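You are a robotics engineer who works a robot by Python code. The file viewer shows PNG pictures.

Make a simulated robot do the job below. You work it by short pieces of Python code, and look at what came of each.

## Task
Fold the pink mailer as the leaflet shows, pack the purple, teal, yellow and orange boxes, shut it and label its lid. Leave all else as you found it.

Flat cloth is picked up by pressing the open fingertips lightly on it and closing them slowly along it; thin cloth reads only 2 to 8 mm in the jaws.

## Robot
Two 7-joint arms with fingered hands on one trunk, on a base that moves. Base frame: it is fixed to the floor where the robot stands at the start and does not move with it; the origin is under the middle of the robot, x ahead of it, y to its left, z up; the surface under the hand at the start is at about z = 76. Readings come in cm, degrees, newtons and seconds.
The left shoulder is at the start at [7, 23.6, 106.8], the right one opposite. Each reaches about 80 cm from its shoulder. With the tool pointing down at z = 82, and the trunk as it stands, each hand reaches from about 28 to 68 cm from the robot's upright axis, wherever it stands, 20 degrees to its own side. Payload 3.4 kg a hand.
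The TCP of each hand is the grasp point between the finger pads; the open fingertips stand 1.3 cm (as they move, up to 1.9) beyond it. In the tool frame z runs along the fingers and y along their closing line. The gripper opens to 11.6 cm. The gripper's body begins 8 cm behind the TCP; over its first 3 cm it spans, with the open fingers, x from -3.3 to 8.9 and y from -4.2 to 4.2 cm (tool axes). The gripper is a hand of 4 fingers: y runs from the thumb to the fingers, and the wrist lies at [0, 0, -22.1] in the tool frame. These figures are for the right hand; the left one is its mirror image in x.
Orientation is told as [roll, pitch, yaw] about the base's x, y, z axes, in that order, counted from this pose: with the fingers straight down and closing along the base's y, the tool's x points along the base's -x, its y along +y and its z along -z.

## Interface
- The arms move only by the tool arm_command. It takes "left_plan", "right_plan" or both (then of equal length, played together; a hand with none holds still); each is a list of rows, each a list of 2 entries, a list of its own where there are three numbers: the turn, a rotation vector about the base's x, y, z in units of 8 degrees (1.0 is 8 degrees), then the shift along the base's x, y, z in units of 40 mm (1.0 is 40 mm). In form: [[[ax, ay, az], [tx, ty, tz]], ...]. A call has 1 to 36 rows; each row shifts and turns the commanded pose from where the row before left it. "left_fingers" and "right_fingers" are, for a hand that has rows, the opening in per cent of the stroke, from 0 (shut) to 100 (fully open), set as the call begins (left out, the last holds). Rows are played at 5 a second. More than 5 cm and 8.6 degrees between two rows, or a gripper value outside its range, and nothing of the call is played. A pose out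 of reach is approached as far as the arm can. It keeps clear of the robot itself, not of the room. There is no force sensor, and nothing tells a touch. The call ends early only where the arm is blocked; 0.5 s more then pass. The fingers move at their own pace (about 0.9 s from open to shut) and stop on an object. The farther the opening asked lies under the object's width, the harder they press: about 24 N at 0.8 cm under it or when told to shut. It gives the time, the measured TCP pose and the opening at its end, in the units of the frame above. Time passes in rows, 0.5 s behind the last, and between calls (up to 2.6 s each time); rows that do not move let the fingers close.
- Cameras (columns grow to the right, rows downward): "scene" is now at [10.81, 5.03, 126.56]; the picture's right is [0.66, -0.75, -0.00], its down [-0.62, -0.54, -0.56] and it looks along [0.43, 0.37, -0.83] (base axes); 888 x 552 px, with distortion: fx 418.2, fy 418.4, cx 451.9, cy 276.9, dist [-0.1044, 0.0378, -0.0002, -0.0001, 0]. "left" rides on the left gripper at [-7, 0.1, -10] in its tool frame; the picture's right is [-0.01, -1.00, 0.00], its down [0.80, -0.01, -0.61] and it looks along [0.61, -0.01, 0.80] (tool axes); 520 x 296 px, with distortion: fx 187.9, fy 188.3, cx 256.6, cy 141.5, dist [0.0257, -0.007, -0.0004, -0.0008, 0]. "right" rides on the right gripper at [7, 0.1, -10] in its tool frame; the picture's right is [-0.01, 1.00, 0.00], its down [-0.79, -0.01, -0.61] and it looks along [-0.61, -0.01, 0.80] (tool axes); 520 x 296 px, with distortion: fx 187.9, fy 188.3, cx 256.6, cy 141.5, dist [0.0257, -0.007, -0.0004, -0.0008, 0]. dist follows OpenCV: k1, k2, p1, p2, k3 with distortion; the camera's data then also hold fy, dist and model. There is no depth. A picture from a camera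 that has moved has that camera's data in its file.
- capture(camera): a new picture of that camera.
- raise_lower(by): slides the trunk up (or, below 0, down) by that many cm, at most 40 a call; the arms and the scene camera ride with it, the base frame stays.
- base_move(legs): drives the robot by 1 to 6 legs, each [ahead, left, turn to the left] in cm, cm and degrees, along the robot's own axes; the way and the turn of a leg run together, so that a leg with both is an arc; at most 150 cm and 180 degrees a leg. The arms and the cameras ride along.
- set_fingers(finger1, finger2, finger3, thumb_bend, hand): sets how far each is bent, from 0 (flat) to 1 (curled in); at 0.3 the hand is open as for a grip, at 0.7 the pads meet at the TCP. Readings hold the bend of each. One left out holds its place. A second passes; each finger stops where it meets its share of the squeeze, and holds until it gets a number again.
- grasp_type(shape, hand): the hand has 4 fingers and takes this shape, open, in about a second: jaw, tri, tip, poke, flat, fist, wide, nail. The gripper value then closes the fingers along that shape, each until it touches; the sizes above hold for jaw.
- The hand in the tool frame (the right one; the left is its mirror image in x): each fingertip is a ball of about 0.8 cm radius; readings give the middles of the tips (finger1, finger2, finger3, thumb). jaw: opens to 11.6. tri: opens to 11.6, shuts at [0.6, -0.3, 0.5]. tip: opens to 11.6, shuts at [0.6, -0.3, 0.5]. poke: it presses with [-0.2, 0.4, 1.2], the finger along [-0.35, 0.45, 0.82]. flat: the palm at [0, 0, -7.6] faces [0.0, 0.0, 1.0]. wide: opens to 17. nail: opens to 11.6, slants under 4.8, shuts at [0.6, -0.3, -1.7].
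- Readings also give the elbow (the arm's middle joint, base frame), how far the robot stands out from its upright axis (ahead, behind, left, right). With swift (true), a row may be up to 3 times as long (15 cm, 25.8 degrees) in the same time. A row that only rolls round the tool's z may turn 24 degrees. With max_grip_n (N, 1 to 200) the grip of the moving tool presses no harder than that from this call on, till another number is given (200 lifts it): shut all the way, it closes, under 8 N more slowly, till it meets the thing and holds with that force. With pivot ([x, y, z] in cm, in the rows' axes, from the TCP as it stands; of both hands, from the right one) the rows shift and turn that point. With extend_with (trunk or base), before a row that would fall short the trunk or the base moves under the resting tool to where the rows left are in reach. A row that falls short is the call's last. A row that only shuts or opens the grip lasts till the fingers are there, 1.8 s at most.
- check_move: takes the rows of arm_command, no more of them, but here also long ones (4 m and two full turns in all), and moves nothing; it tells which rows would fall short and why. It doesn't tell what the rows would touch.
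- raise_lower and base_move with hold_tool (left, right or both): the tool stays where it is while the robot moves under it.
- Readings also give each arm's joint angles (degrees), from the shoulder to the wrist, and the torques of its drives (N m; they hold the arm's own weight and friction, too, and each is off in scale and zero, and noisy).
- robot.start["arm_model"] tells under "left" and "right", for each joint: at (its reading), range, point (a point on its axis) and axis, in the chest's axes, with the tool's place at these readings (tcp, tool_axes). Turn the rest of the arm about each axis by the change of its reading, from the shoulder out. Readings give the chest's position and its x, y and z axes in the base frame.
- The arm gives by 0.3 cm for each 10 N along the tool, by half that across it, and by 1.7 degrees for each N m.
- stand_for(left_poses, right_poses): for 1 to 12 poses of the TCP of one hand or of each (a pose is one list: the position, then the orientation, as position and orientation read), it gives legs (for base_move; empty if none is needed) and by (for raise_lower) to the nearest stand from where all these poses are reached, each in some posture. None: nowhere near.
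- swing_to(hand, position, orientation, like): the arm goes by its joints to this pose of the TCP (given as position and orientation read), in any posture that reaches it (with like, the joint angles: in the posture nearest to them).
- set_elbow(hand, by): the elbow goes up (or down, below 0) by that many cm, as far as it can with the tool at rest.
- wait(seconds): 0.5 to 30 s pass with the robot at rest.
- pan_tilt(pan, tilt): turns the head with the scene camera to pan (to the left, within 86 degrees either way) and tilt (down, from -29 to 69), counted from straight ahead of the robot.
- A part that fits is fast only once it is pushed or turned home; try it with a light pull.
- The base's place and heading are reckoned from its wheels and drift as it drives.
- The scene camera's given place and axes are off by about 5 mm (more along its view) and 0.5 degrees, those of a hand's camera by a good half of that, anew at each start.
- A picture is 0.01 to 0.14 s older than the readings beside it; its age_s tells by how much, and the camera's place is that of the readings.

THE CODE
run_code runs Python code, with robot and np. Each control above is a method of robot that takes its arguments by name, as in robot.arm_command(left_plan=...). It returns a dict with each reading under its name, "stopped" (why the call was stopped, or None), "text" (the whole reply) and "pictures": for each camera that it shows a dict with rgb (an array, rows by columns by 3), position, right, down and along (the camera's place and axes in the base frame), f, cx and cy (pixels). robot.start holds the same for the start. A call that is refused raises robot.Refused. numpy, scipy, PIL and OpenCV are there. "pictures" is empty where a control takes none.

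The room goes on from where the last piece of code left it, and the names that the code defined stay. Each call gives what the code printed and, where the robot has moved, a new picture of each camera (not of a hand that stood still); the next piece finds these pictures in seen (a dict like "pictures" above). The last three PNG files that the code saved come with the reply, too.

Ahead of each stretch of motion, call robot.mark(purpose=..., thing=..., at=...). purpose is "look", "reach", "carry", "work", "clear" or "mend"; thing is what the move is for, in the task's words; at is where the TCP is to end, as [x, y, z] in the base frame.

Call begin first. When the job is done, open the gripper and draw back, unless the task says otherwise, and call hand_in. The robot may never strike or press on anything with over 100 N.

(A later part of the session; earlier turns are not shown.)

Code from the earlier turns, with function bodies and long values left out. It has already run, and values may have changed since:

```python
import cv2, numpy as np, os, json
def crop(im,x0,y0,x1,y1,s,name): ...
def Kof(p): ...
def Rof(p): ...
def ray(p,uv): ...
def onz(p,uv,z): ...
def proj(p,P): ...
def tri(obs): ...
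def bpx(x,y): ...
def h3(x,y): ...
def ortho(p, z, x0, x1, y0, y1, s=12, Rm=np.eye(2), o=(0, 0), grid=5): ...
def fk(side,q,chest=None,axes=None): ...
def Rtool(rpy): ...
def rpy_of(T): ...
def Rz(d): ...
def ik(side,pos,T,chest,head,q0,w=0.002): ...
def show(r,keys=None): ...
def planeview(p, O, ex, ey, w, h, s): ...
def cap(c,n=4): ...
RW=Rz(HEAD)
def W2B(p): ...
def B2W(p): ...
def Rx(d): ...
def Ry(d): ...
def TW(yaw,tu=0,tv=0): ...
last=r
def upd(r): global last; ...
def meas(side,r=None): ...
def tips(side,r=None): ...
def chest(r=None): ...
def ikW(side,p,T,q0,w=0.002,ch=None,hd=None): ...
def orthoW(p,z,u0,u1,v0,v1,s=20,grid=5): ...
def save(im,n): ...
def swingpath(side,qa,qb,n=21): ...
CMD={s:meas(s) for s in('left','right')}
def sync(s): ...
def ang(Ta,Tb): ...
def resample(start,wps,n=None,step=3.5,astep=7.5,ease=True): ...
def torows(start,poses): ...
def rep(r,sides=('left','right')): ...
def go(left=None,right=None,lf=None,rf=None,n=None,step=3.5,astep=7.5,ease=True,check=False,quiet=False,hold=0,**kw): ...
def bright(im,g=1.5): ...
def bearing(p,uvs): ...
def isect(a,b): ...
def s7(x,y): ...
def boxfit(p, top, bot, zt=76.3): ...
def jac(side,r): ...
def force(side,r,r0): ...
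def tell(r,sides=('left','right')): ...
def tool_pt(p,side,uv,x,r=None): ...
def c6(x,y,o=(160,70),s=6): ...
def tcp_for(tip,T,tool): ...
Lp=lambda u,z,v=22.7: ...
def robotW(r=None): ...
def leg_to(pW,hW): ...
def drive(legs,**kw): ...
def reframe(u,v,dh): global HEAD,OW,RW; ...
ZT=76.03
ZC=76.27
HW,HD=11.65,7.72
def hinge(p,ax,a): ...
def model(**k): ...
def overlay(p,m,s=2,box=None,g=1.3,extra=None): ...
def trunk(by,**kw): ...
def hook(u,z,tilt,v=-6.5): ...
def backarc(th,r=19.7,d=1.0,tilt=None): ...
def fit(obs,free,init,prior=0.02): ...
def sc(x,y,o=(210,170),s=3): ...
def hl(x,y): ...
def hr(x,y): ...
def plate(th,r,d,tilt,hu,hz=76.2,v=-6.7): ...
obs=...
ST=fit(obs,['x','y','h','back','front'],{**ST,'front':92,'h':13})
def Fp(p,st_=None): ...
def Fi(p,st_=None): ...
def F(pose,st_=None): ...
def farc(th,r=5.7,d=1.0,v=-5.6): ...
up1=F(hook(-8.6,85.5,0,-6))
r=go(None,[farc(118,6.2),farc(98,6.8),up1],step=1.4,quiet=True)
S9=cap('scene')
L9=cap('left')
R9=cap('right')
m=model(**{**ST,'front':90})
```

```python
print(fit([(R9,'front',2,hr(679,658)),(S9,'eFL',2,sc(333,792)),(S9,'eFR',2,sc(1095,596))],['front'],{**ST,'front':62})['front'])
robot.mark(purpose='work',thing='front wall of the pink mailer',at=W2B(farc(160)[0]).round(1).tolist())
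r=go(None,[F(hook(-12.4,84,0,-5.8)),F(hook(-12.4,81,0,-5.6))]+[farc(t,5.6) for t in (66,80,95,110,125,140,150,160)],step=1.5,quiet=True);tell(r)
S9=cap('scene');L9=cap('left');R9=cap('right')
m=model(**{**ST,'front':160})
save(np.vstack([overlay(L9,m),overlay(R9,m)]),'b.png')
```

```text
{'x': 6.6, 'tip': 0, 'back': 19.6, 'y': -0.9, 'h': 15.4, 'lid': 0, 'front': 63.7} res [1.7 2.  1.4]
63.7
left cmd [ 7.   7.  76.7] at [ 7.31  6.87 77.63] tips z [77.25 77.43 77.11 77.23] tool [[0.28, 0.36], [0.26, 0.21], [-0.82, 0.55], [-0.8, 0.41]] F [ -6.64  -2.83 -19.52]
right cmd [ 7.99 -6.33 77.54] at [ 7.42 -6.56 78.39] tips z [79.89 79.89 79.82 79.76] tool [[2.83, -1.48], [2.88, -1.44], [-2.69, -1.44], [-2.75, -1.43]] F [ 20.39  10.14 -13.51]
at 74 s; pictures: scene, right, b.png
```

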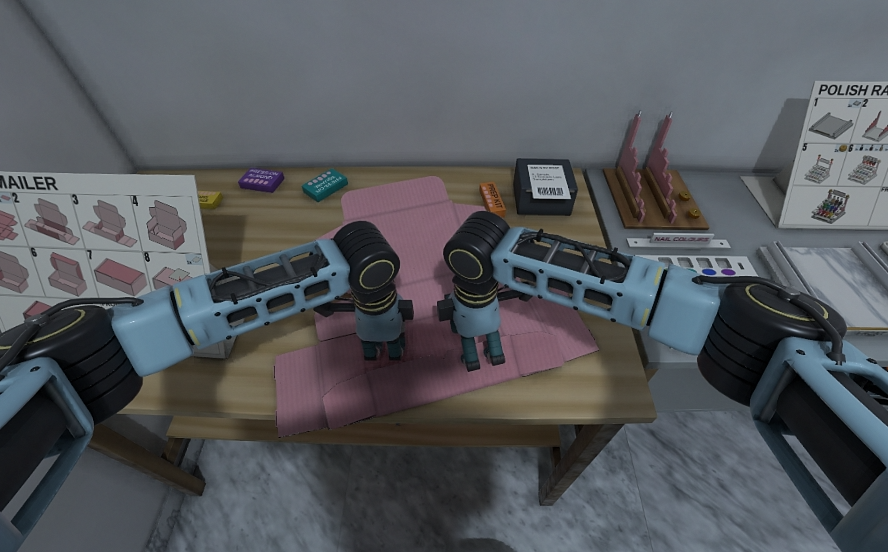

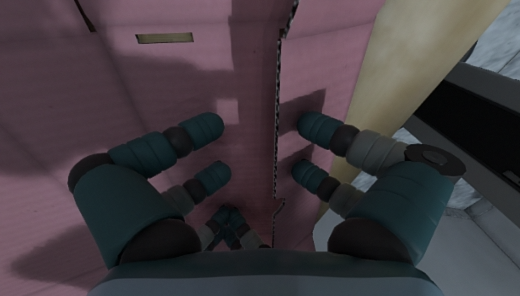

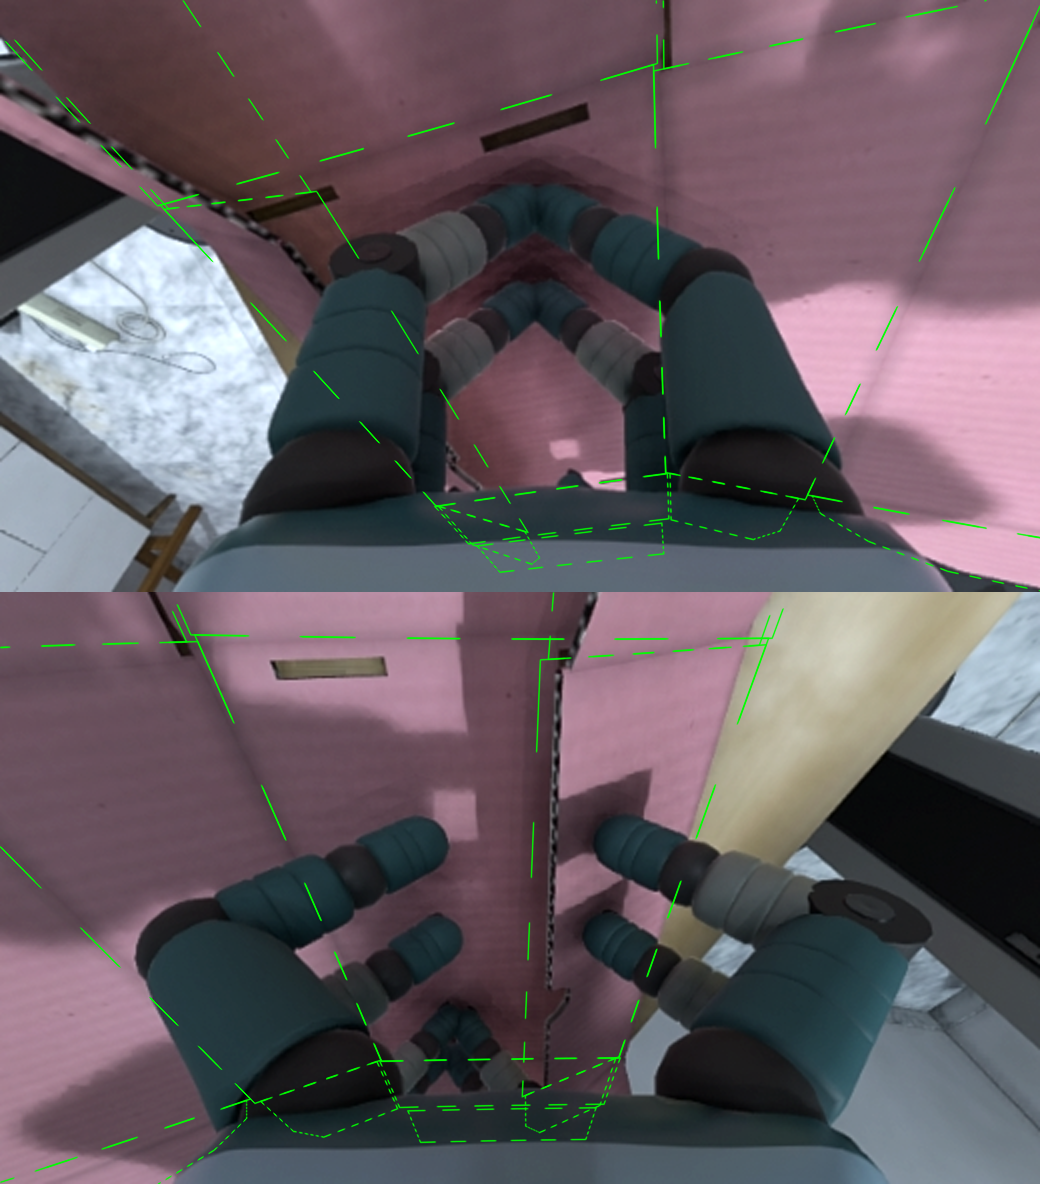

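```python
obs=[(L9,'base',3,hl(668,68)),(R9,'base',2,hr(185,654)),(R9,'front',2,hr(560,665)),(S9,'iL',1,(278.5,437)),(S9,'iR',1,(598.5,350)),(S9,'iL',2,(275.5,357))]
ST=fit(obs,['x','y','h','front'],{**ST,'front':145})
robot.mark(purpose='clear',thing='front wall of the pink mailer',at=W2B(up1[0]).round(1).tolist())
r=go([([7,7,77.15],TW(90))],[farc(135,5.8),farc(115,6.2),farc(95,6.8),up1],step=1.5,quiet=True);tell(r)
S9=cap('scene');L9=cap('left');R9=cap('right')
m=model(**{**ST,'front':68})
save(overlay(S9,m,3,(210,170,660,550)),'a.png')
save(np.vstack([overlay(L9,m),overlay(R9,m)]),'b.png')
```

```text
{'x': 6.9, 'tip': 0, 'back': 19.6, 'y': -0.8, 'h': 16.4, 'lid': 0, 'front': 146.1} res [6.4 6.7 2.5 1.5 3.1 4.3]
left cmd [ 7.    7.   77.15] at [ 7.25  6.97 77.56] tips z [77.18 77.36 77.12 77.15] tool [[0.28, 0.36], [0.26, 0.21], [-0.71, 0.46], [-0.8, 0.41]] F [ -2.04   0.95 -11.55]
right cmd [ 2.51 -8.25 83.98] at [ 2.47 -8.45 84.25] tips z [85.72 85.71 85.7  85.68] tool [[2.83, -1.48], [2.73, -1.46], [-2.69, -1.44], [-2.75, -1.43]] F [-0.31 -0.42  7.82]
at 76 s; pictures: scene, right, a.png, b.png
```

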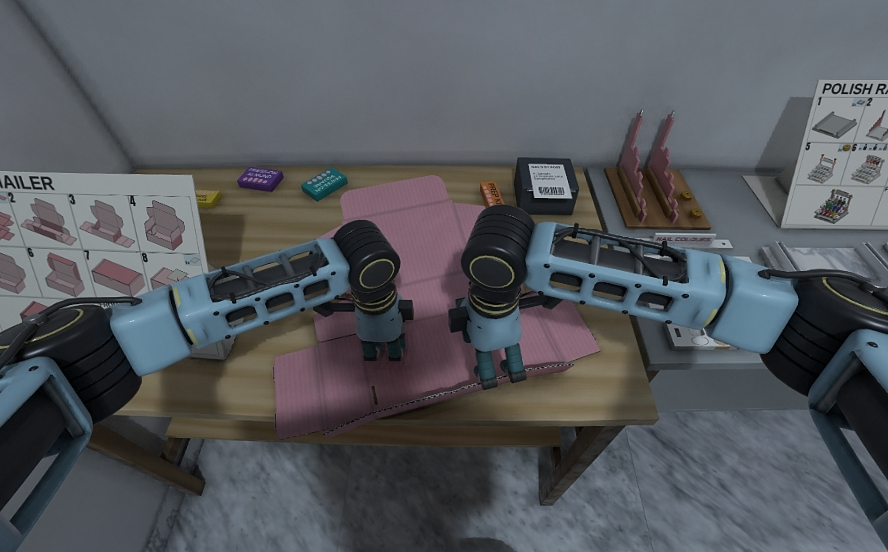

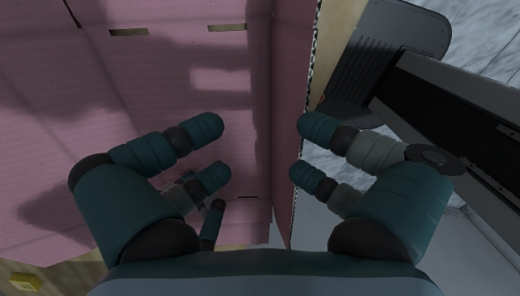

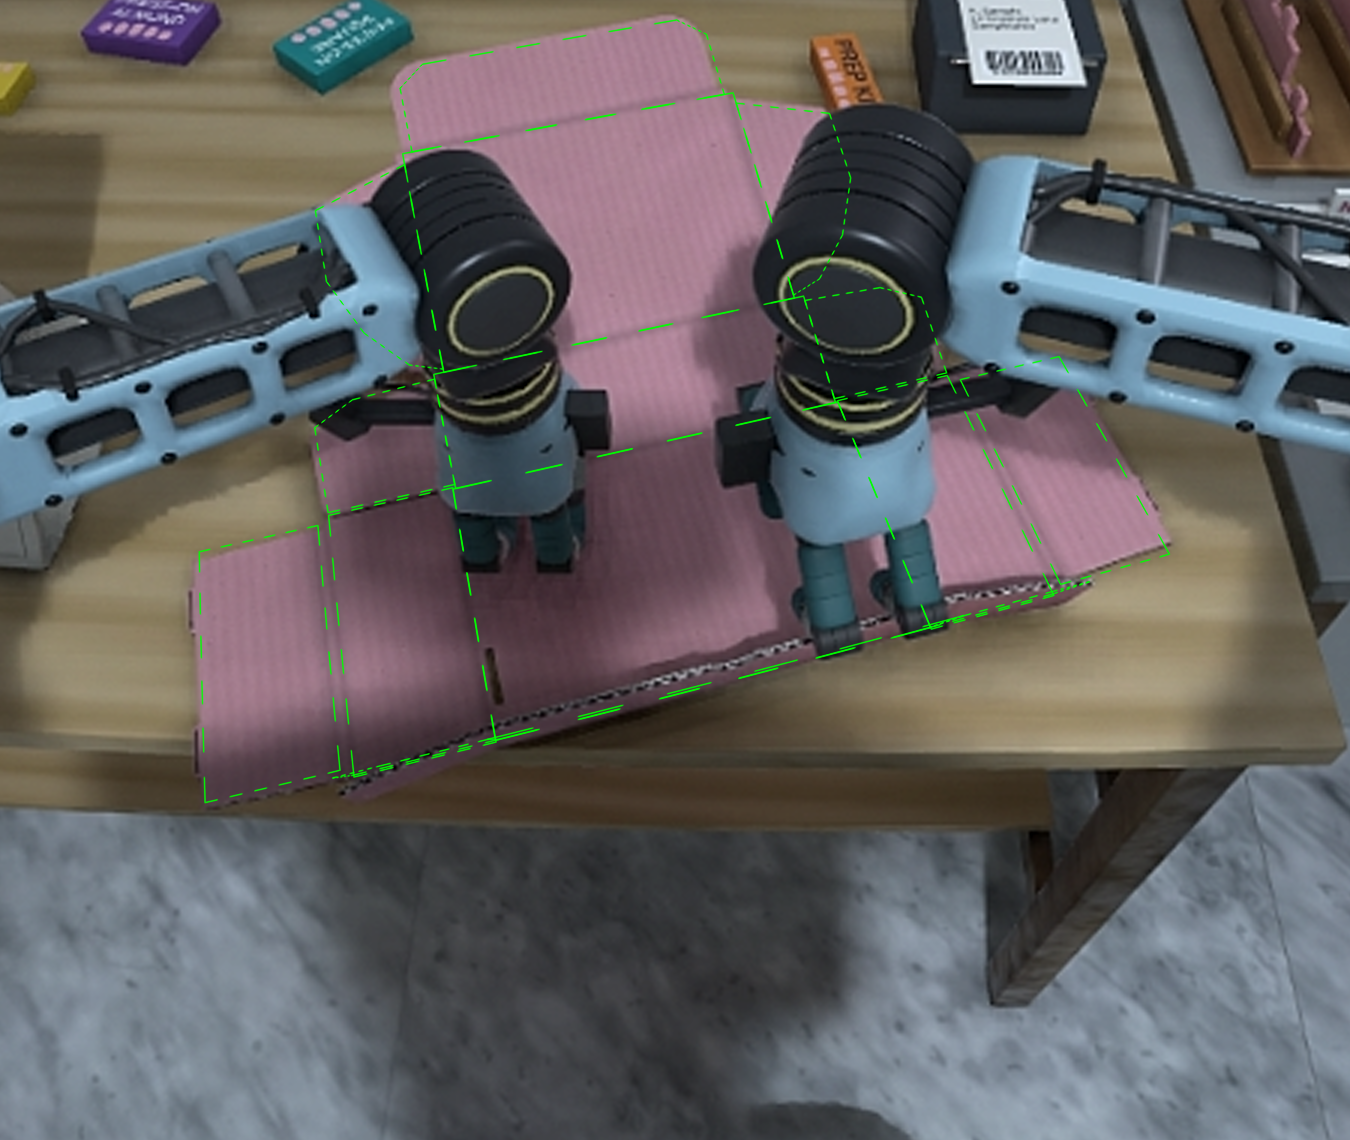

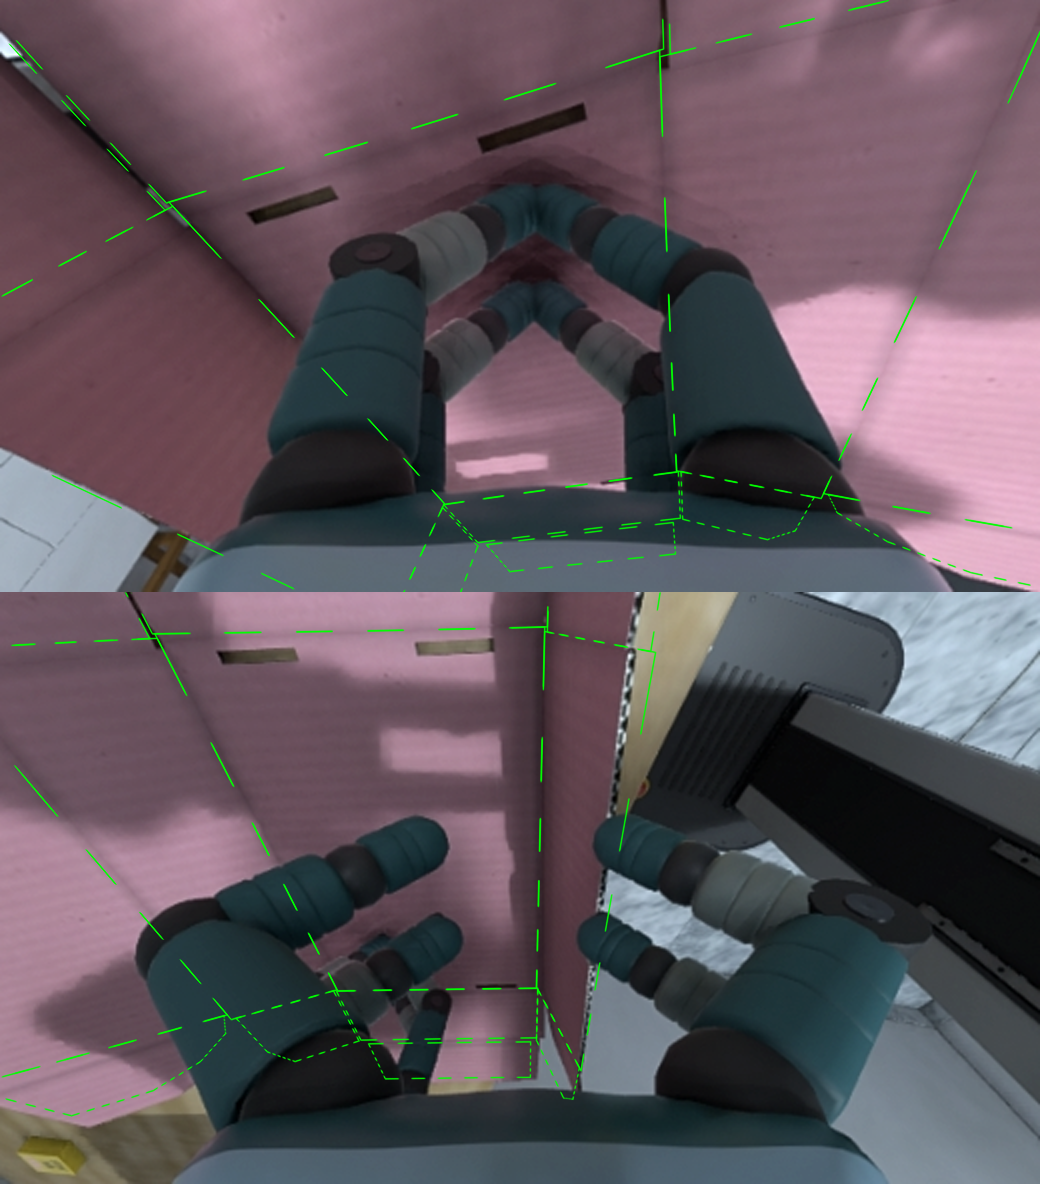

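```python
obs=[(S9,'iL',1,sc(208,807)),(S9,'iL',2,sc(198,552)),(S9,'iR',1,sc(1168,546)),(S9,'lid',2,sc(729,92)),(S9,'oL',2,sc(329,514)),(S9,'eFL',2,sc(340,794)),(S9,'eFR',2,sc(1092,583)),
(L9,'base',3,hl(665,66)),(L9,'base',0,hl(188,224)),(R9,'base',2,hr(157,646)),(R9,'front',2,hr(632,650))]
ST=fit(obs,['x','y','h','back','front','eFL','eFR'],{**ST,'front':72})
def lerp(a,b,t): return {k:a.get(k,0)+(b.get(k,0)-a.get(k,0))*t for k in set(a)|set(b)}
TL=Ry(4)@TW(180);TR=TW(90,-5)
def Lpull(u,z): return (tcp_for([u,22.7,z],TL,[1.9,0,0.47]),TL)
def Rpull(u,z): return (tcp_for([u,-22.7,z],TR,[0,-2.72,-1.44]),TR)
print(TL@[1.9,0,0],TL@[-1.9,0,0],TR@[0,-2.7,0])
Lw=[([6.5,8,84],TW(110)),([4,18,85],TW(160)),F(Lpull(9.0,80.5)),F(Lpull(9.0,77.8))]
Rw=[F(hook(-4,86,0,-16)),F(Rpull(9.0,80.5)),F(Rpull(9.0,77.8))]
go(Lw,Rw,check=True)
```

```text
{'x': 7.1, 'tip': 0, 'back': 19.0, 'y': -1.0, 'h': 16.8, 'lid': 0, 'front': 72.8, 'eFL': -9.5, 'eFR': -6.1} res [1.6 1.2 0.8 0.9 0.6 0.9 0.4 5.1 7.8 8.5 4.1]
[ 1.9  -0.   -0.13] [-1.9   0.    0.13] [ 2.69 -0.   -0.24]
left 17 every row is in reach
left fingertips at the last pose, as now bent (base frame): [[23.3, 41.6, 78.1], [26.3, 43.9, 77.9], [25.8, 44.7, 77.8], [22.8, 42.5, 78.1]]
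right 17 right hand would fall short: row 15 (row 15: joint 7 at its end (1 is at the shoulder); short by 0.4 cm and 0.0 degrees; another posture of the arm reaches the last pose; with extend_with the robot looks for a place from which the rows are in reach)
right fingertips at the last pose, as now bent (base frame): [[49.5, 2.3, 78.4], [47.4, 5.5, 78.4], [51.7, 8.6, 78.0], [54.0, 5.6, 77.9]]
at 76 s; pictures: scene
```

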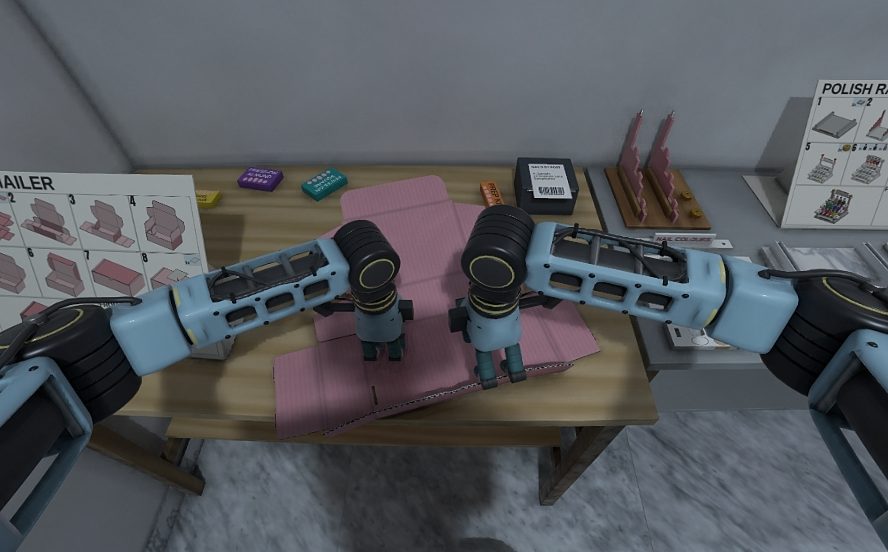

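```python
TR=Ry(4)@TW(0)
def Rpull(u,z): return (tcp_for([u,-22.8,z],TR,[-1.9,0,-1.48]),TR)
Rw=[F((np.array([-3,-14,86.5]),TW(65))),F(Rpull(9.0,82)),F(Rpull(9.0,77.9))]
go(None,Rw,check=True)
robot.mark(purpose='reach',thing='back edges of the side flaps',at=W2B(F(Rpull(8.8,76.8))[0]).round(1).tolist())
r=go(None,Rw,quiet=True);r0=r
r=go(None,[F(Rpull(8.7,76.8))],n=2,quiet=True);tell(r);print(Fi(tips('right')))
r=go(Lw,None,lf=25,quiet=True);r0=r;tell(r);print(Fi(tips('left')))
```

```text
right 14 right hand would fall short: row 14 (row 14: the arm is stretched; short by 1.3 cm and 0.0 degrees; the last pose is in reach with the trunk moved by -5.0 cm; with extend_with the robot looks for a place from which the rows are in reach)
right fingertips at the last pose, as now bent (base frame): [[48.2, 7.1, 78.2], [51.3, 9.3, 78.0], [54.5, 4.9, 78.0], [51.5, 2.6, 78.2]]
left cmd [ 7.    7.   77.15] at [ 7.25  6.95 77.55] tips z [77.17 77.12 77.11 77.14] tool [[0.28, 0.36], [0.18, 0.44], [-0.71, 0.46], [-0.8, 0.41]] F [-0.06  0.11 -0.19]
right cmd [ 20.11 -20.89  75.46] at [ 20.11 -21.16  77.17] tips z [78.79 78.5  78.47 78.73] tool [[2.83, -1.48], [2.73, -1.46], [-2.69, -1.44], [-2.75, -1.43]] F [-0.28  0.54  0.48]
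[[  4.82 -20.23  78.79]
 [  8.59 -20.33  78.5 ]
 [  8.62 -25.75  78.47]
 [  4.85 -25.81  78.73]]
left cmd [ 7.37 22.79 78.4 ] at [ 7.34 22.93 78.33] tips z [77.96 77.66 77.72 77.92] tool [[2.32, 0.5], [2.3, 0.53], [-2.31, 0.48], [-2.31, 0.55]] F [0. 0. 0.]
right cmd [ 20.11 -20.89  75.46] at [ 20.34 -21.16  77.13] tips z [78.76 78.46 78.42 78.68] tool [[2.83, -1.48], [2.73, -1.46], [-2.69, -1.44], [-2.75, -1.43]] F [0. 0. 0.]
[[ 5.18 20.52 77.96]
 [ 8.96 20.54 77.66]
 [ 8.99 25.15 77.72]
 [ 5.31 25.15 77.92]]
at 84 s; pictures: scene, right, left
```

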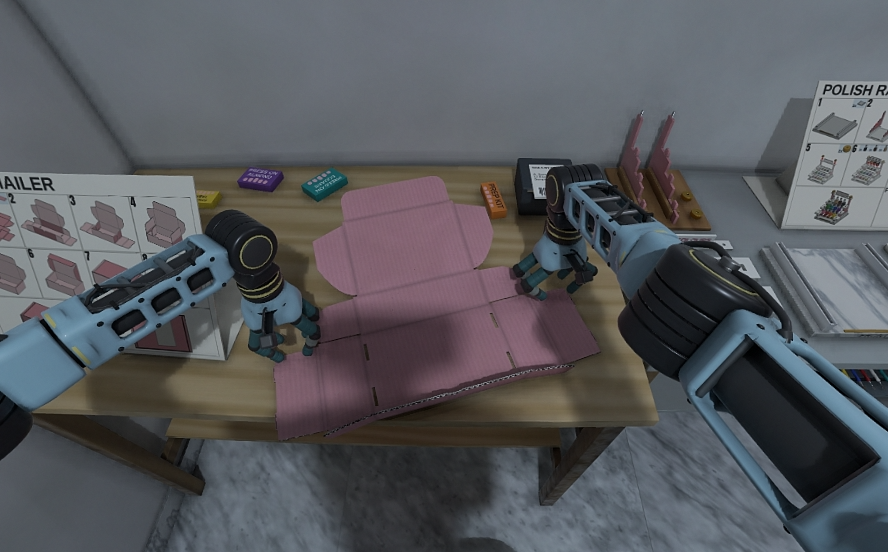

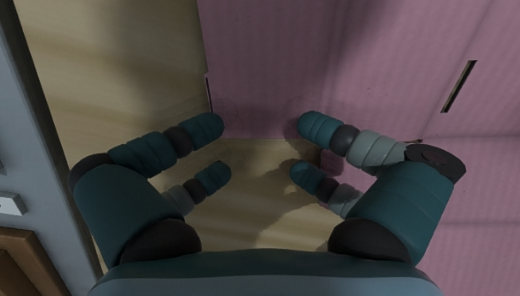

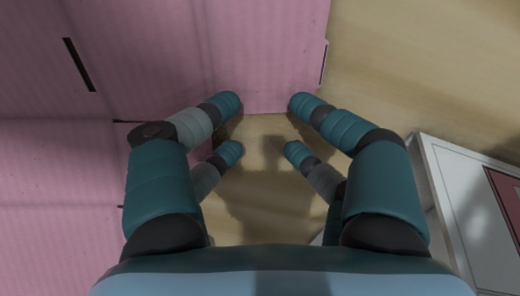

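```python
print(last['chest position'])
robot.mark(purpose='reach',thing='back edges of the side flaps',at=W2B(F(Rpull(8.7,76.8))[0]).round(1).tolist())
r=trunk(-6,hold_tool='both');rep(r);print(r['chest position'])
print(robot.check_move(right_plan=[[[0,0,0],[0,0,0]]])['text'],[W2B(t).round(1) for t in tips('right')])
```

```text
[-11.55, 2.06, 117.06]
left pos [ 7.37 22.9  78.31] err [ 0.    0.11 -0.09] aerr 0.2 open 2.94 bend [0.6, 0.6, 0.6, 0.6] 
   q [52.5, 48.2, -65.6, 89.0, 68.9, -87.1, -37.6] tq [12.5, 3.01, 4.67, 3.0, 0.01, -0.04, -0.07] elbow [-17.  39. 105.]
right pos [ 20.43 -21.2   76.99] err [ 0.33 -0.31  1.53] aerr 0.3 open 4.46 bend [0.59, 0.59, 0.59, 0.48] 
   q [72.9, -5.2, -67.6, 1.6, 65.1, -77.6, -98.9] tq [14.51, -0.69, 0.11, 2.14, -0.05, -0.11, 0.01] elbow [ -7. -22. 109.]
[-11.49, 2.06, 115.86]
every row is in reach
right fingertips at the last pose, as now bent (base frame): [[48.1, 6.8, 78.7], [51.2, 8.9, 78.5], [54.4, 4.6, 78.5], [51.4, 2.3, 78.7]] [array([48.3,  6.9, 78.6]), array([51.4,  9. , 78.3]), array([54.6,  4.7, 78.3]), array([51.6,  2.4, 78.6])]
at 86 s; pictures: scene
```

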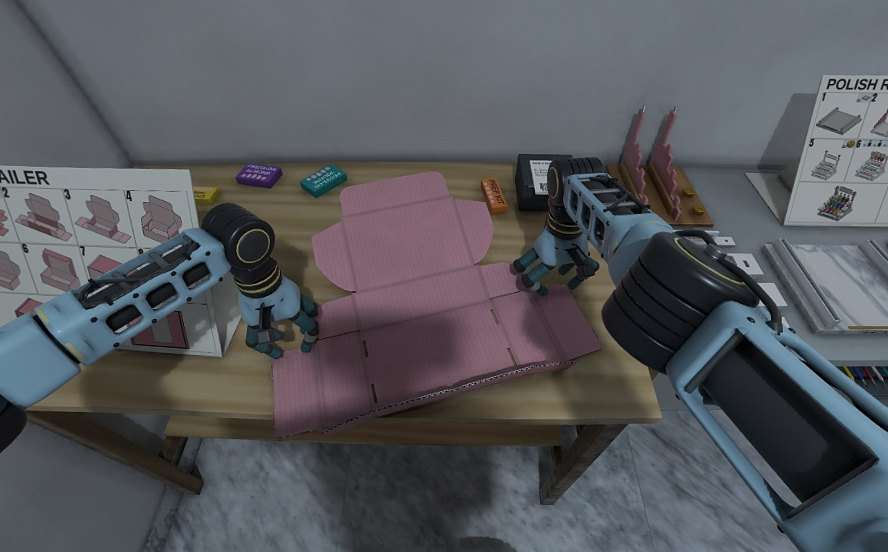

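```python
def cmd_from_robot(s):
    "re-read the commanded position from check_move's fingertip report"
    t=robot.check_move(**{s+'_plan':[[[0,0,0],[0,0,0]]]})
    k=[k for k in t if 'fingertips at the last' in k][0];P=B2W(np.array(t[k]))
    T=CMD[s][1];CMD[s]=((P-np.array(last[s+'_fingertips'])@T.T).mean(0),T)
cmd_from_robot('right');print(CMD['right'][0])
r=trunk(-1.65,hold_tool='left');cmd_from_robot('right');cmd_from_robot('left');rep(r);print(r['chest position']);tell(r)
GOAL={**ST,'x':-0.35,'y':-1.9,'h':0}
def pullpath(fn,u,z): return [F(fn(u,z),lerp(ST,GOAL,t)) for t in (0,0.25,0.5,0.75,1)]
go(pullpath(Lpull,7.8,76.75),pullpath(Rpull,7.8,76.8),check=True)
```

```text
[ 20.19 -21.23  77.15]
left pos [ 7.3  22.93 78.34] err [-0.09  0.16  0.05] aerr 0.2 open 2.94 bend [0.6, 0.6, 0.6, 0.6] 
   q [53.5, 49.0, -64.5, 90.8, 69.8, -89.3, -37.0] tq [13.49, 2.09, 4.6, 2.69, 0.09, -0.15, -0.1] elbow [-17.  39. 103.]
right pos [ 20.46 -21.07  75.66] err [0.28 0.13 0.14] aerr 0.3 open 4.35 bend [0.59, 0.59, 0.59, 0.48] 
   q [73.3, -5.2, -69.4, 1.4, 66.9, -77.9, -99.1] tq [11.77, -1.14, 0.52, 1.48, 0.06, 0.15, 0.04] elbow [ -7. -22. 107.]
[-11.7, 2.09, 114.07]
left cmd [ 7.38 22.77 78.29] at [ 7.3  22.93 78.34] tips z [77.97 77.68 77.74 77.92] tool [[2.32, 0.5], [2.3, 0.53], [-2.31, 0.48], [-2.31, 0.55]] F [-0.49 -0.02  1.97]
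right cmd [ 20.18 -21.2   75.52] at [ 20.46 -21.07  75.66] tips z [77.35 76.98 76.95 77.28] tool [[2.63, -1.55], [2.73, -1.46], [-2.69, -1.44], [-2.68, -1.48]] F [ 0.56  0.66 -6.14]
left 6 every row is in reach
left fingertips at the last pose, as now bent (base frame): [[22.5, 37.7, 77.0], [26.1, 38.9, 76.7], [24.6, 43.2, 76.7], [21.1, 42.0, 77.0]]
right 6 right hand would fall short: row 1, 2, 3, 4, 5, 6 (row 1: joint 4 at its end (1 is at the shoulder); short by 1.4 cm and 1.0 degrees; another posture of the arm reaches the last pose; with extend_with the robot looks for a place from which the rows are in reach)
right fingertips at the last pose, as now bent (base frame): [[35.9, -0.6, 77.1], [39.4, 0.7, 76.8], [41.2, -4.4, 76.8], [37.6, -5.7, 77.1]]
at 87 s; pictures: scene, right
```

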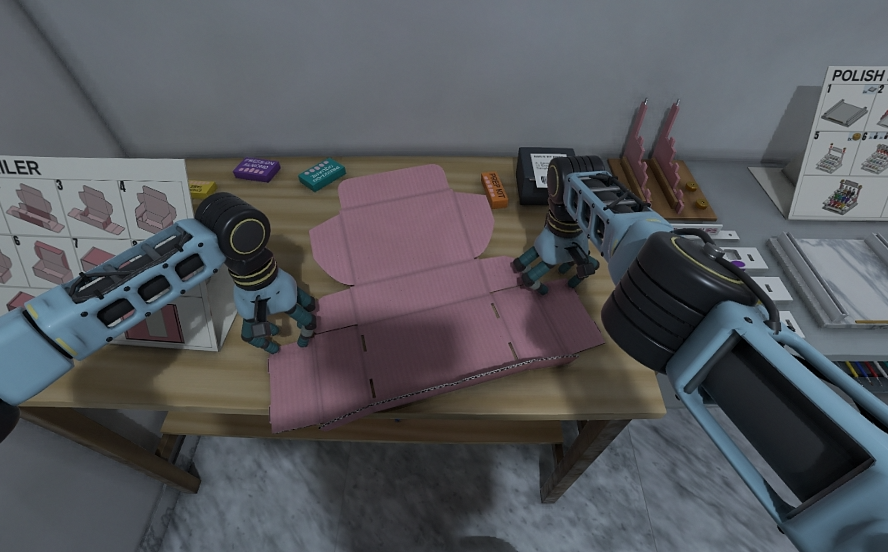

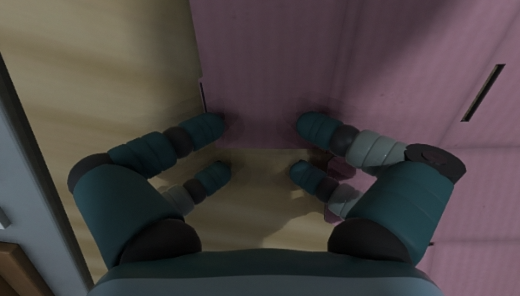

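```python
qa=np.array(last['right_joint angles'])
tgt=F(Rpull(8.2,77.6))
qb,eb,pb=ikW('right',tgt[0],tgt[1],qa+[-8,8,0,25,0,-10,0]);print(qa,qb,eb,tgt[0])
print(swingpath('right',qa,qb,9)[:,:3])
```

```text
[ 73.3  -5.2 -69.4   1.4  66.9 -77.9 -99.1] [ 67.9    8.7  -68.59  30.97  63.98 -84.21 -85.9 ] 0.000880749054889656 [ 19.63 -21.03  76.26]
[[ 20.24 -21.21  75.71]
 [ 20.33 -21.07  75.69]
 [ 20.37 -20.95  75.7 ]
 [ 20.36 -20.86  75.72]
 [ 20.31 -20.8   75.77]
 [ 20.21 -20.76  75.83]
 [ 20.06 -20.74  75.92]
 [ 19.87 -20.74  76.02]
 [ 19.63 -20.77  76.14]]
at 87 s; pictures: none, as the robot has not moved
```

```python
def swing(s,pose,like):
    r=upd(robot.swing_to(hand=s,position=W2B(pose[0]).tolist(),orientation=rpy_of(RW@pose[1]).tolist(),like=[float(x) for x in like]))
    CMD[s]=(np.array(pose[0],float),pose[1]);return r
def ok(left=None,right=None,step=3.5,astep=7.5):
    good=True
    for s,x in(('left',left),('right',right)):
        if not x: continue
        n=min(36,resample(CMD[s],x,None,step,astep,False));t=robot.check_move(**{s+'_plan':torows(CMD[s],resample(CMD[s],x,n,step,astep,False))})['text']
        if not t.startswith('every row'): print(t.split('\n')[0]);good=False
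    return good
robot.mark(purpose='mend',thing='right arm out of full stretch',at=W2B(tgt[0]).round(1).tolist())
r=swing('right',tgt,qb);rep(r,['right']);r0=r
Lw=[F(Lpull(8.5,76.75))]+pullpath(Lpull,7.8,76.75);Rw=[F(Rpull(8.3,76.78))]+pullpath(Rpull,7.8,76.78)
if ok(Lw,Rw):
    robot.mark(purpose='carry',thing='pink mailer square to the table edge',at=W2B(Rw[-1][0]).round(1).tolist())
    r=go(Lw[:1],Rw[:1],n=2,quiet=True);tell(r)
    r=go(Lw[1:],Rw[1:],step=1.5,quiet=True);tell(r)
    S9=cap('scene');L9=cap('left');R9=cap('right')
    m=model(**GOAL)
    save(overlay(S9,m,3,(210,150,660,530)),'a.png')
    save(np.vstack([overlay(L9,m),overlay(R9,m)]),'b.png')
```

```text
right pos [ 19.57 -20.99  76.23] err [-0.06  0.05 -0.03] aerr 0.2 open 4.44 bend [0.59, 0.59, 0.59, 0.48] 
   q [65.6, 10.5, -63.5, 35.4, 59.4, -86.0, -84.8] tq [14.26, -0.27, 2.99, 2.73, 0.0, -0.17, 0.04] elbow [ -8. -30. 104.]
left cmd [ 6.89 22.65 77.35] at [ 6.9  22.73 77.53] tips z [77.25 76.87 76.93 77.24] tool [[2.23, 0.41], [2.3, 0.53], [-2.31, 0.48], [-2.27, 0.41]] F [-1.31  0.02 -5.19]
right cmd [ 19.72 -21.01  75.44] at [ 19.79 -20.92  75.74] tips z [77.36 77.07 77.03 77.42] tool [[2.81, -1.48], [2.73, -1.46], [-2.69, -1.44], [-2.86, -1.56]] F [ 1.13  0.49 -1.97]
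left cmd [ 5.59 20.8  77.35] at [ 5.68 20.8  77.49] tips z [77.1  76.91 76.88 77.13] tool [[2.04, 0.52], [2.23, 0.42], [-2.31, 0.48], [-2.27, 0.51]] F [-0.55 -1.28 -7.18]
right cmd [  5.45 -24.7   75.44] at [  5.34 -24.67  75.65] tips z [77.31 76.98 76.95 77.29] tool [[2.8, -1.52], [2.73, -1.46], [-2.69, -1.44], [-2.68, -1.51]] F [-2.26 -2.33 -5.99]
at 93 s; pictures: scene, right, left, a.png, b.png
```

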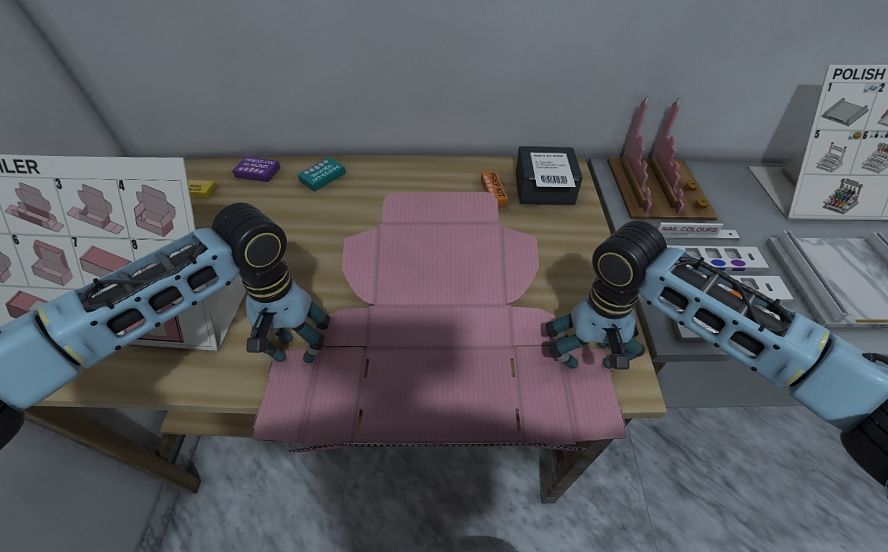

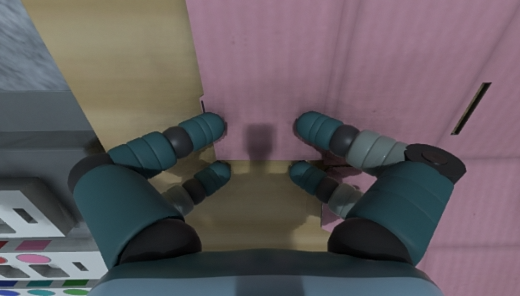

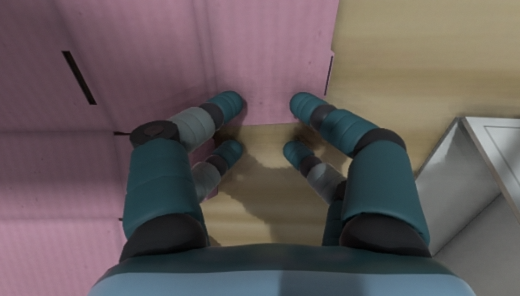

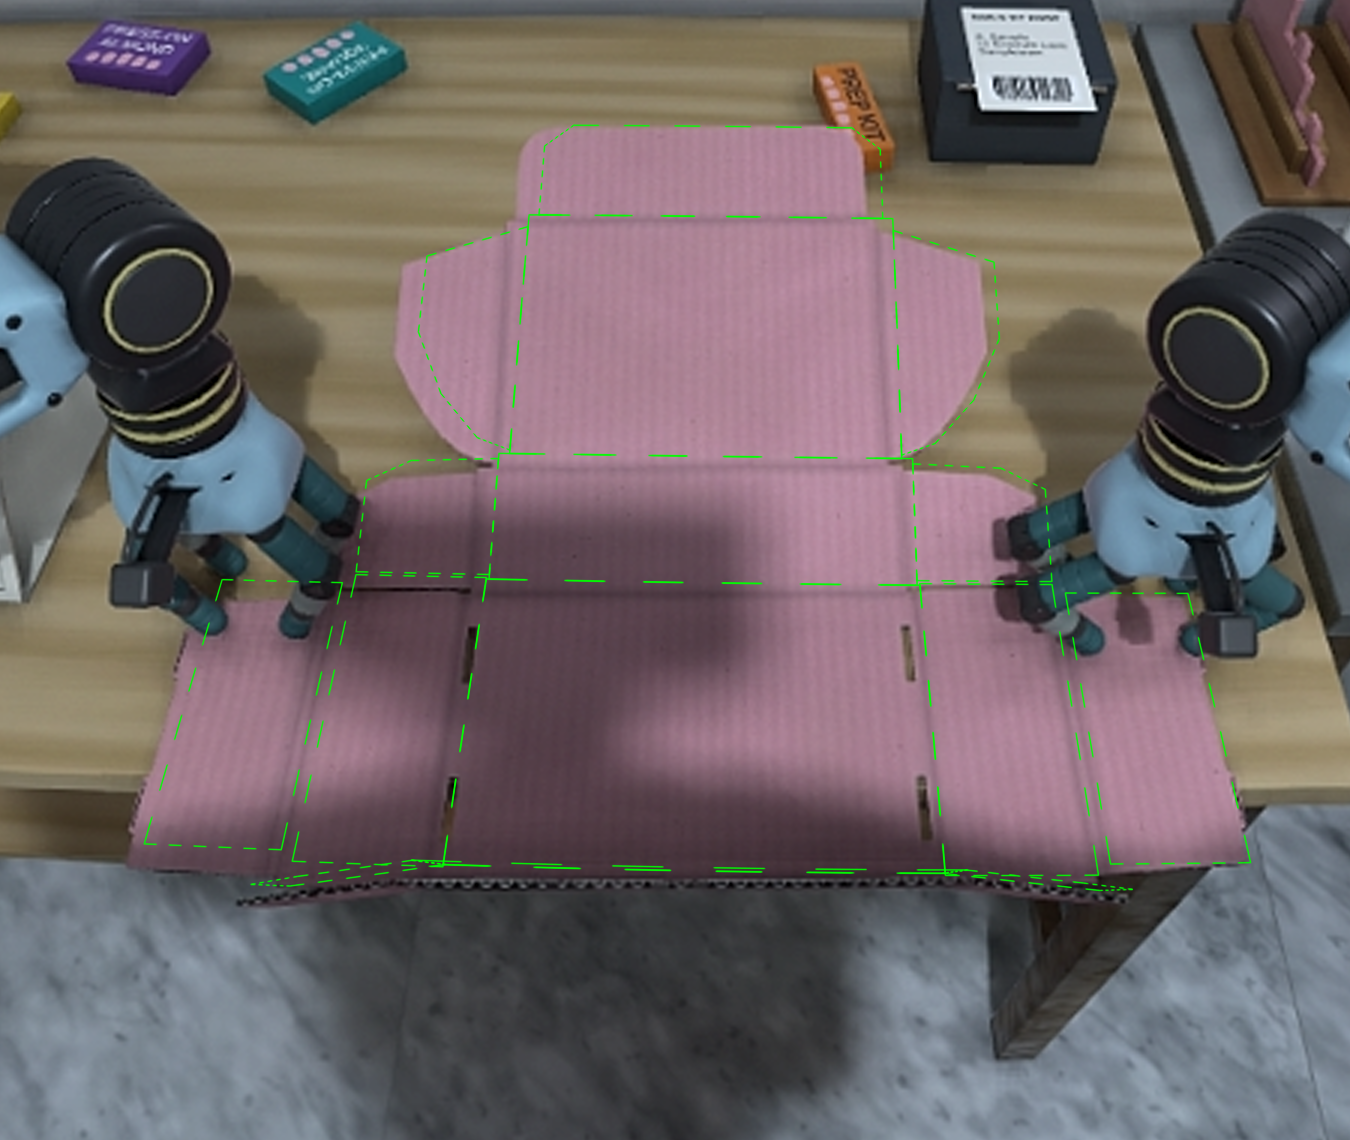

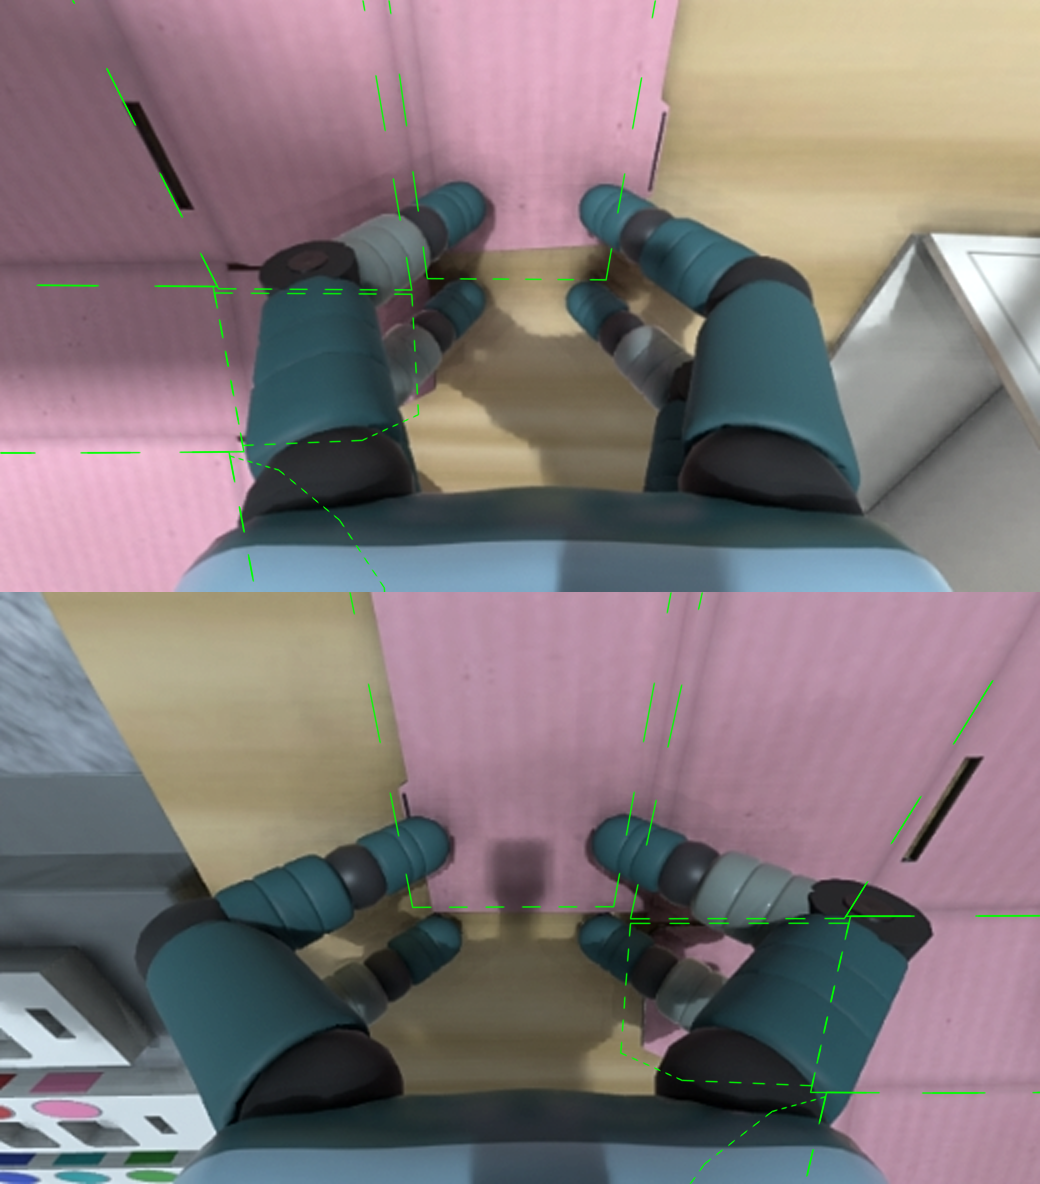

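```python
def sc2(x,y): return sc(x,y,(210,150))
obs=[(S9,'iL',1,sc2(127,867)),(S9,'iR',1,sc2(1243,866)),(S9,'lid',2,sc2(877,218)),(S9,'lid',1,sc2(507,220)),(S9,'base',3,sc2(470,591)),(S9,'base',2,sc2(920,589)),(S9,'eFL',2,sc2(238,902)),(S9,'eFR',2,sc2(1130,897)),(S9,'lid',0,sc2(491,463)),(S9,'lid',3,sc2(890,461)),
(L9,'base',3,hl(228,265)),(R9,'iR',2,hr(432,912))]
ST=fit(obs,['x','y','h','back','front','lid'],GOAL)
def cam_tool(side,uv,x):
    sg=1 if side=='right' else -1
    o=np.array([7*sg,0.1,-10]);R=np.array([[-0.01,1*sg,0],[-0.79*sg,-0.01,-0.61],[-0.61*sg,-0.01,0.8]])
    d=np.array([(uv[0]-256.6)/187.9,(uv[1]-141.5)/188.3,1])@R;return o+d*(x*sg-o[0])/d[0]
for w in(2.9,3.2):
    K=[cam_tool('right',h3(1197,432),w),cam_tool('right',h3(1305,480),w),cam_tool('left',h3(545,380),w),cam_tool('left',hl(306,260),w),cam_tool('left',h3(380,410),w)]
    Tp=[(6.6,.52),(2.53,-1.74),(.71,.46),(2.04,.52),(6.63,.54)]
    print(np.array(K)[:,1:].T,[round(float(np.linalg.norm(k[1:]-t)),2) for k,t in zip(K,Tp)])
```

```text
{'x': -0.9, 'tip': 0, 'back': 22.6, 'y': -1.4, 'h': 1.3, 'lid': -3.5, 'front': 72.6, 'eFL': -9.5, 'eFR': -6.1} res [1.2 1.4 0.6 0.1 0.6 4.1 1.6 1.5 0.3 0.5 1.2 2.3]
[[ 4.98  5.62  3.02  4.03  4.81]
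 [-4.81 -5.63 -3.67 -3.93 -4.37]] [5.57, 4.97, 4.73, 4.88, 5.24]
[[ 4.62  5.22  2.8   3.75  4.46]
 [-5.19 -5.95 -4.14 -4.38 -4.79]] [6.04, 5.0, 5.05, 5.18, 5.75]
at 93 s; pictures: none, as the robot has not moved
```

```python
def finger2d(y,z):
    B=np.array([2.2,-8.0]);T=np.array([y,z]);d=np.linalg.norm(T-B);L1,L2=4.2,5.1
    d=min(d,L1+L2-1e-3);a=(L1**2-L2**2+d*d)/(2*d);h=np.sqrt(max(L1**2-a*a,0));e=(T-B)/np.linalg.norm(T-B)
    K=B+a*e+h*np.array([e[1],-e[0]])
    if y>5: K=np.array([min(K[0],4.9),K[1]])
    return B,K,T
def handpts(side,pct,nail=False):
    y=0.8+5.8*pct/100;z=0.5
    if nail and pct<41: y=0.8+(2.72-0.8)*pct/38 if pct>30 else 0.8+1.7*pct/30; z=-1.5 if pct>30 else -1.7
    B,K,T=finger2d(y,z);G={}
    sg=1 if side=='right' else -1
    for nm,sy in(('+',1),('-',-1)):
        tp=[];md=[];px=[]
        for x in(1.9,-1.9):
            tp.append([x,sy*T[0],T[1],0.8])
            for t in np.linspace(0,0.8,5): p=K+(T-K)*t;md.append([x,sy*p[0],p[1],1.15-0.4*t])
            for t in np.linspace(0,0.75,4): p=B+(K-B)*t;px.append([x,sy*p[0],p[1],1.25])
        G['tip'+nm]=tp;G['mid'+nm]=md;G['prox'+nm]=px
    G['body']=[[x,y_,z_,1.3] for x in(-2,0,2) for y_ in(-2.9,-1,1,2.9) for z_ in(-8.9,-11,-13)]+[[0,0,z_,3.4] for z_ in(-15,-17)]
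    G['wrist']=[[0,0,-22.1,6]]
    G['cam']=[[sg*x,0,z_,1.5] for x,z_ in((7.4,-10.3),(6,-12),(4.5,-14))]+[[-sg*4.4,y_,z_,1.3] for y_ in(-0.5,0.5) for z_ in(-11,-13,-15)]
    return {k:np.array(v) for k,v in G.items()}
def polydist(P,X):
    n=np.cross(P[1]-P[0],P[2]-P[1]);n/=np.linalg.norm(n);h=(X-P[0])@n
    A=P;Bv=np.roll(P,-1,0)-P
    D=X[:,None]-A[None];t=np.clip((D*Bv).sum(2)/(Bv**2).sum(1),0,1);de=np.linalg.norm(D-t[...,None]*Bv,axis=2).min(1)
    ins=(np.cross(Bv[None],D)@n>=0).all(1)
    return np.where(ins,abs(h),de)
def clear(side,pose,pct,m,nail=False,skip=(),edge=-4.9,groups=None):
    out={}
    for g,A in handpts(side,pct,nail).items():
        if groups and g not in groups: continue
        X=pose[0]+A[:,:3]@pose[1].T;best=(99,'')
        for n,P in m.items():
            if n in skip: continue
            d=(polydist(P,X)-A[:,3]-0.12).min()
            if d<best[0]: best=(d,n)
        d=(np.hypot(np.maximum(edge-X[:,0],0),np.maximum(X[:,2]-ZT,0))-A[:,3]).min()
        if d<best[0]: best=(d,'table')
        out[g]=(round(float(best[0]),1),best[1])
    return out
def Tplate(th,gam,dl):
    return Ry(-th)@Rz(dl)@Rx(90-gam)@TW(0)
def backpose(th,s0,v0,gam,dl,pct,gap=0.0):
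    T=Tplate(th,gam,dl);tip=np.array([HD,0,ZC-0.1])+Ry(-th)@np.array([s0,v0,-0.92-gap])
    return (tcp_for(tip,T,[0,-(0.8+5.8*pct/100),0.5]),T)
def test(th,*a):
    pose=F(backpose(th,*a));m=model(**{**ST,'back':th,'lid':0})
    c=clear('right',pose,a[4],m);q,e,pts=ikW('right',pose[0],pose[1],test.q);test.q=q
    print(th,a,' '.join('%s %.1f%s'%(k,v[0],v[1]) for k,v in c.items() if v[0]<1.5),'\n    q',q.round(),round(e,1),'wrist',pts[5].round())
test.q=np.array(last['right_joint angles'])
for a in [(21,12,-11.5,14,-15,40,0.4),(40,11,-10.8,12,-10,40),(60,10,-10.5,10,0,40),(80,9.5,-10.5,5,10,25),(100,9.5,-10.5,0,20,25),(120,9.5,-10.5,0,25,10),(135,9.5,-10.5,-3,30,10),(145,9.5,-10.5,-5,30,10)]: test(*a)
```

```text
21 (12, -11.5, 14, -15, 40, 0.4) tip- 0.4wR mid- 0.2wR prox- 0.3wR body 1.3eBR 
    q [  27.   16.  -15.   58.  105.  -68. -115.] 0.0 wrist [ 11. -33.  85.]
40 (11, -10.8, 12, -10, 40) tip- 0.0lid mid- -0.1wR prox- -0.2wR body 1.0eBR 
    q [  20.   17.  -11.   69.  107.  -71. -131.] 0.0 wrist [  9. -33.  86.]
60 (10, -10.5, 10, 0, 40) tip- -0.0lid mid- 0.1wR prox- -0.5wR 
    q [  17.   19.  -11.   77.  106.  -76. -148.] 0.0 wrist [  7. -33.  88.]
80 (9.5, -10.5, 5, 10, 25) tip- 0.0lid mid- 0.3wR prox- 0.1wR 
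    q [  16.   22.  -12.   83.  103.  -80. -164.] 0.0 wrist [  7. -34.  90.]
100 (9.5, -10.5, 0, 20, 25) tip- -0.0wR mid- 0.3lid prox- -0.0wR body 0.5wR 
    q [   8.   22.   -8.   98.   90.  -82. -172.] 0.7 wrist [  3. -33.  94.]
120 (9.5, -10.5, 0, 25, 10) tip+ 0.9lid mid+ 1.3lid prox+ 1.4wR tip- -0.0lid mid- 0.4lid prox- 0.5wR body 0.1wR cam 0.8wR 
    q [   6.   50.  -28.  118.   90.  -46. -172.] 3.4 wrist [ -4. -30.  96.]
135 (9.5, -10.5, -3, 30, 10) tip+ 0.9wR mid+ 1.3wR prox+ 0.9wR tip- 0.0lid mid- 0.5lid prox- 0.8wR body -0.1wR cam 0.2wR 
    q [  82.   65. -127.  117.   31.   15. -110.] 0.0 wrist [ -7. -32.  91.]
145 (9.5, -10.5, -5, 30, 10) tip+ 0.9wR mid+ 1.3wR prox+ 0.6wR tip- 0.0lid mid- 0.5lid prox- 1.1wR body -0.2wR cam 0.1wR 
    q [  68.   68. -116.  117.   34.   15. -128.] 0.0 wrist [ -9. -32.  89.]
at 93 s; pictures: none, as the robot has not moved
```

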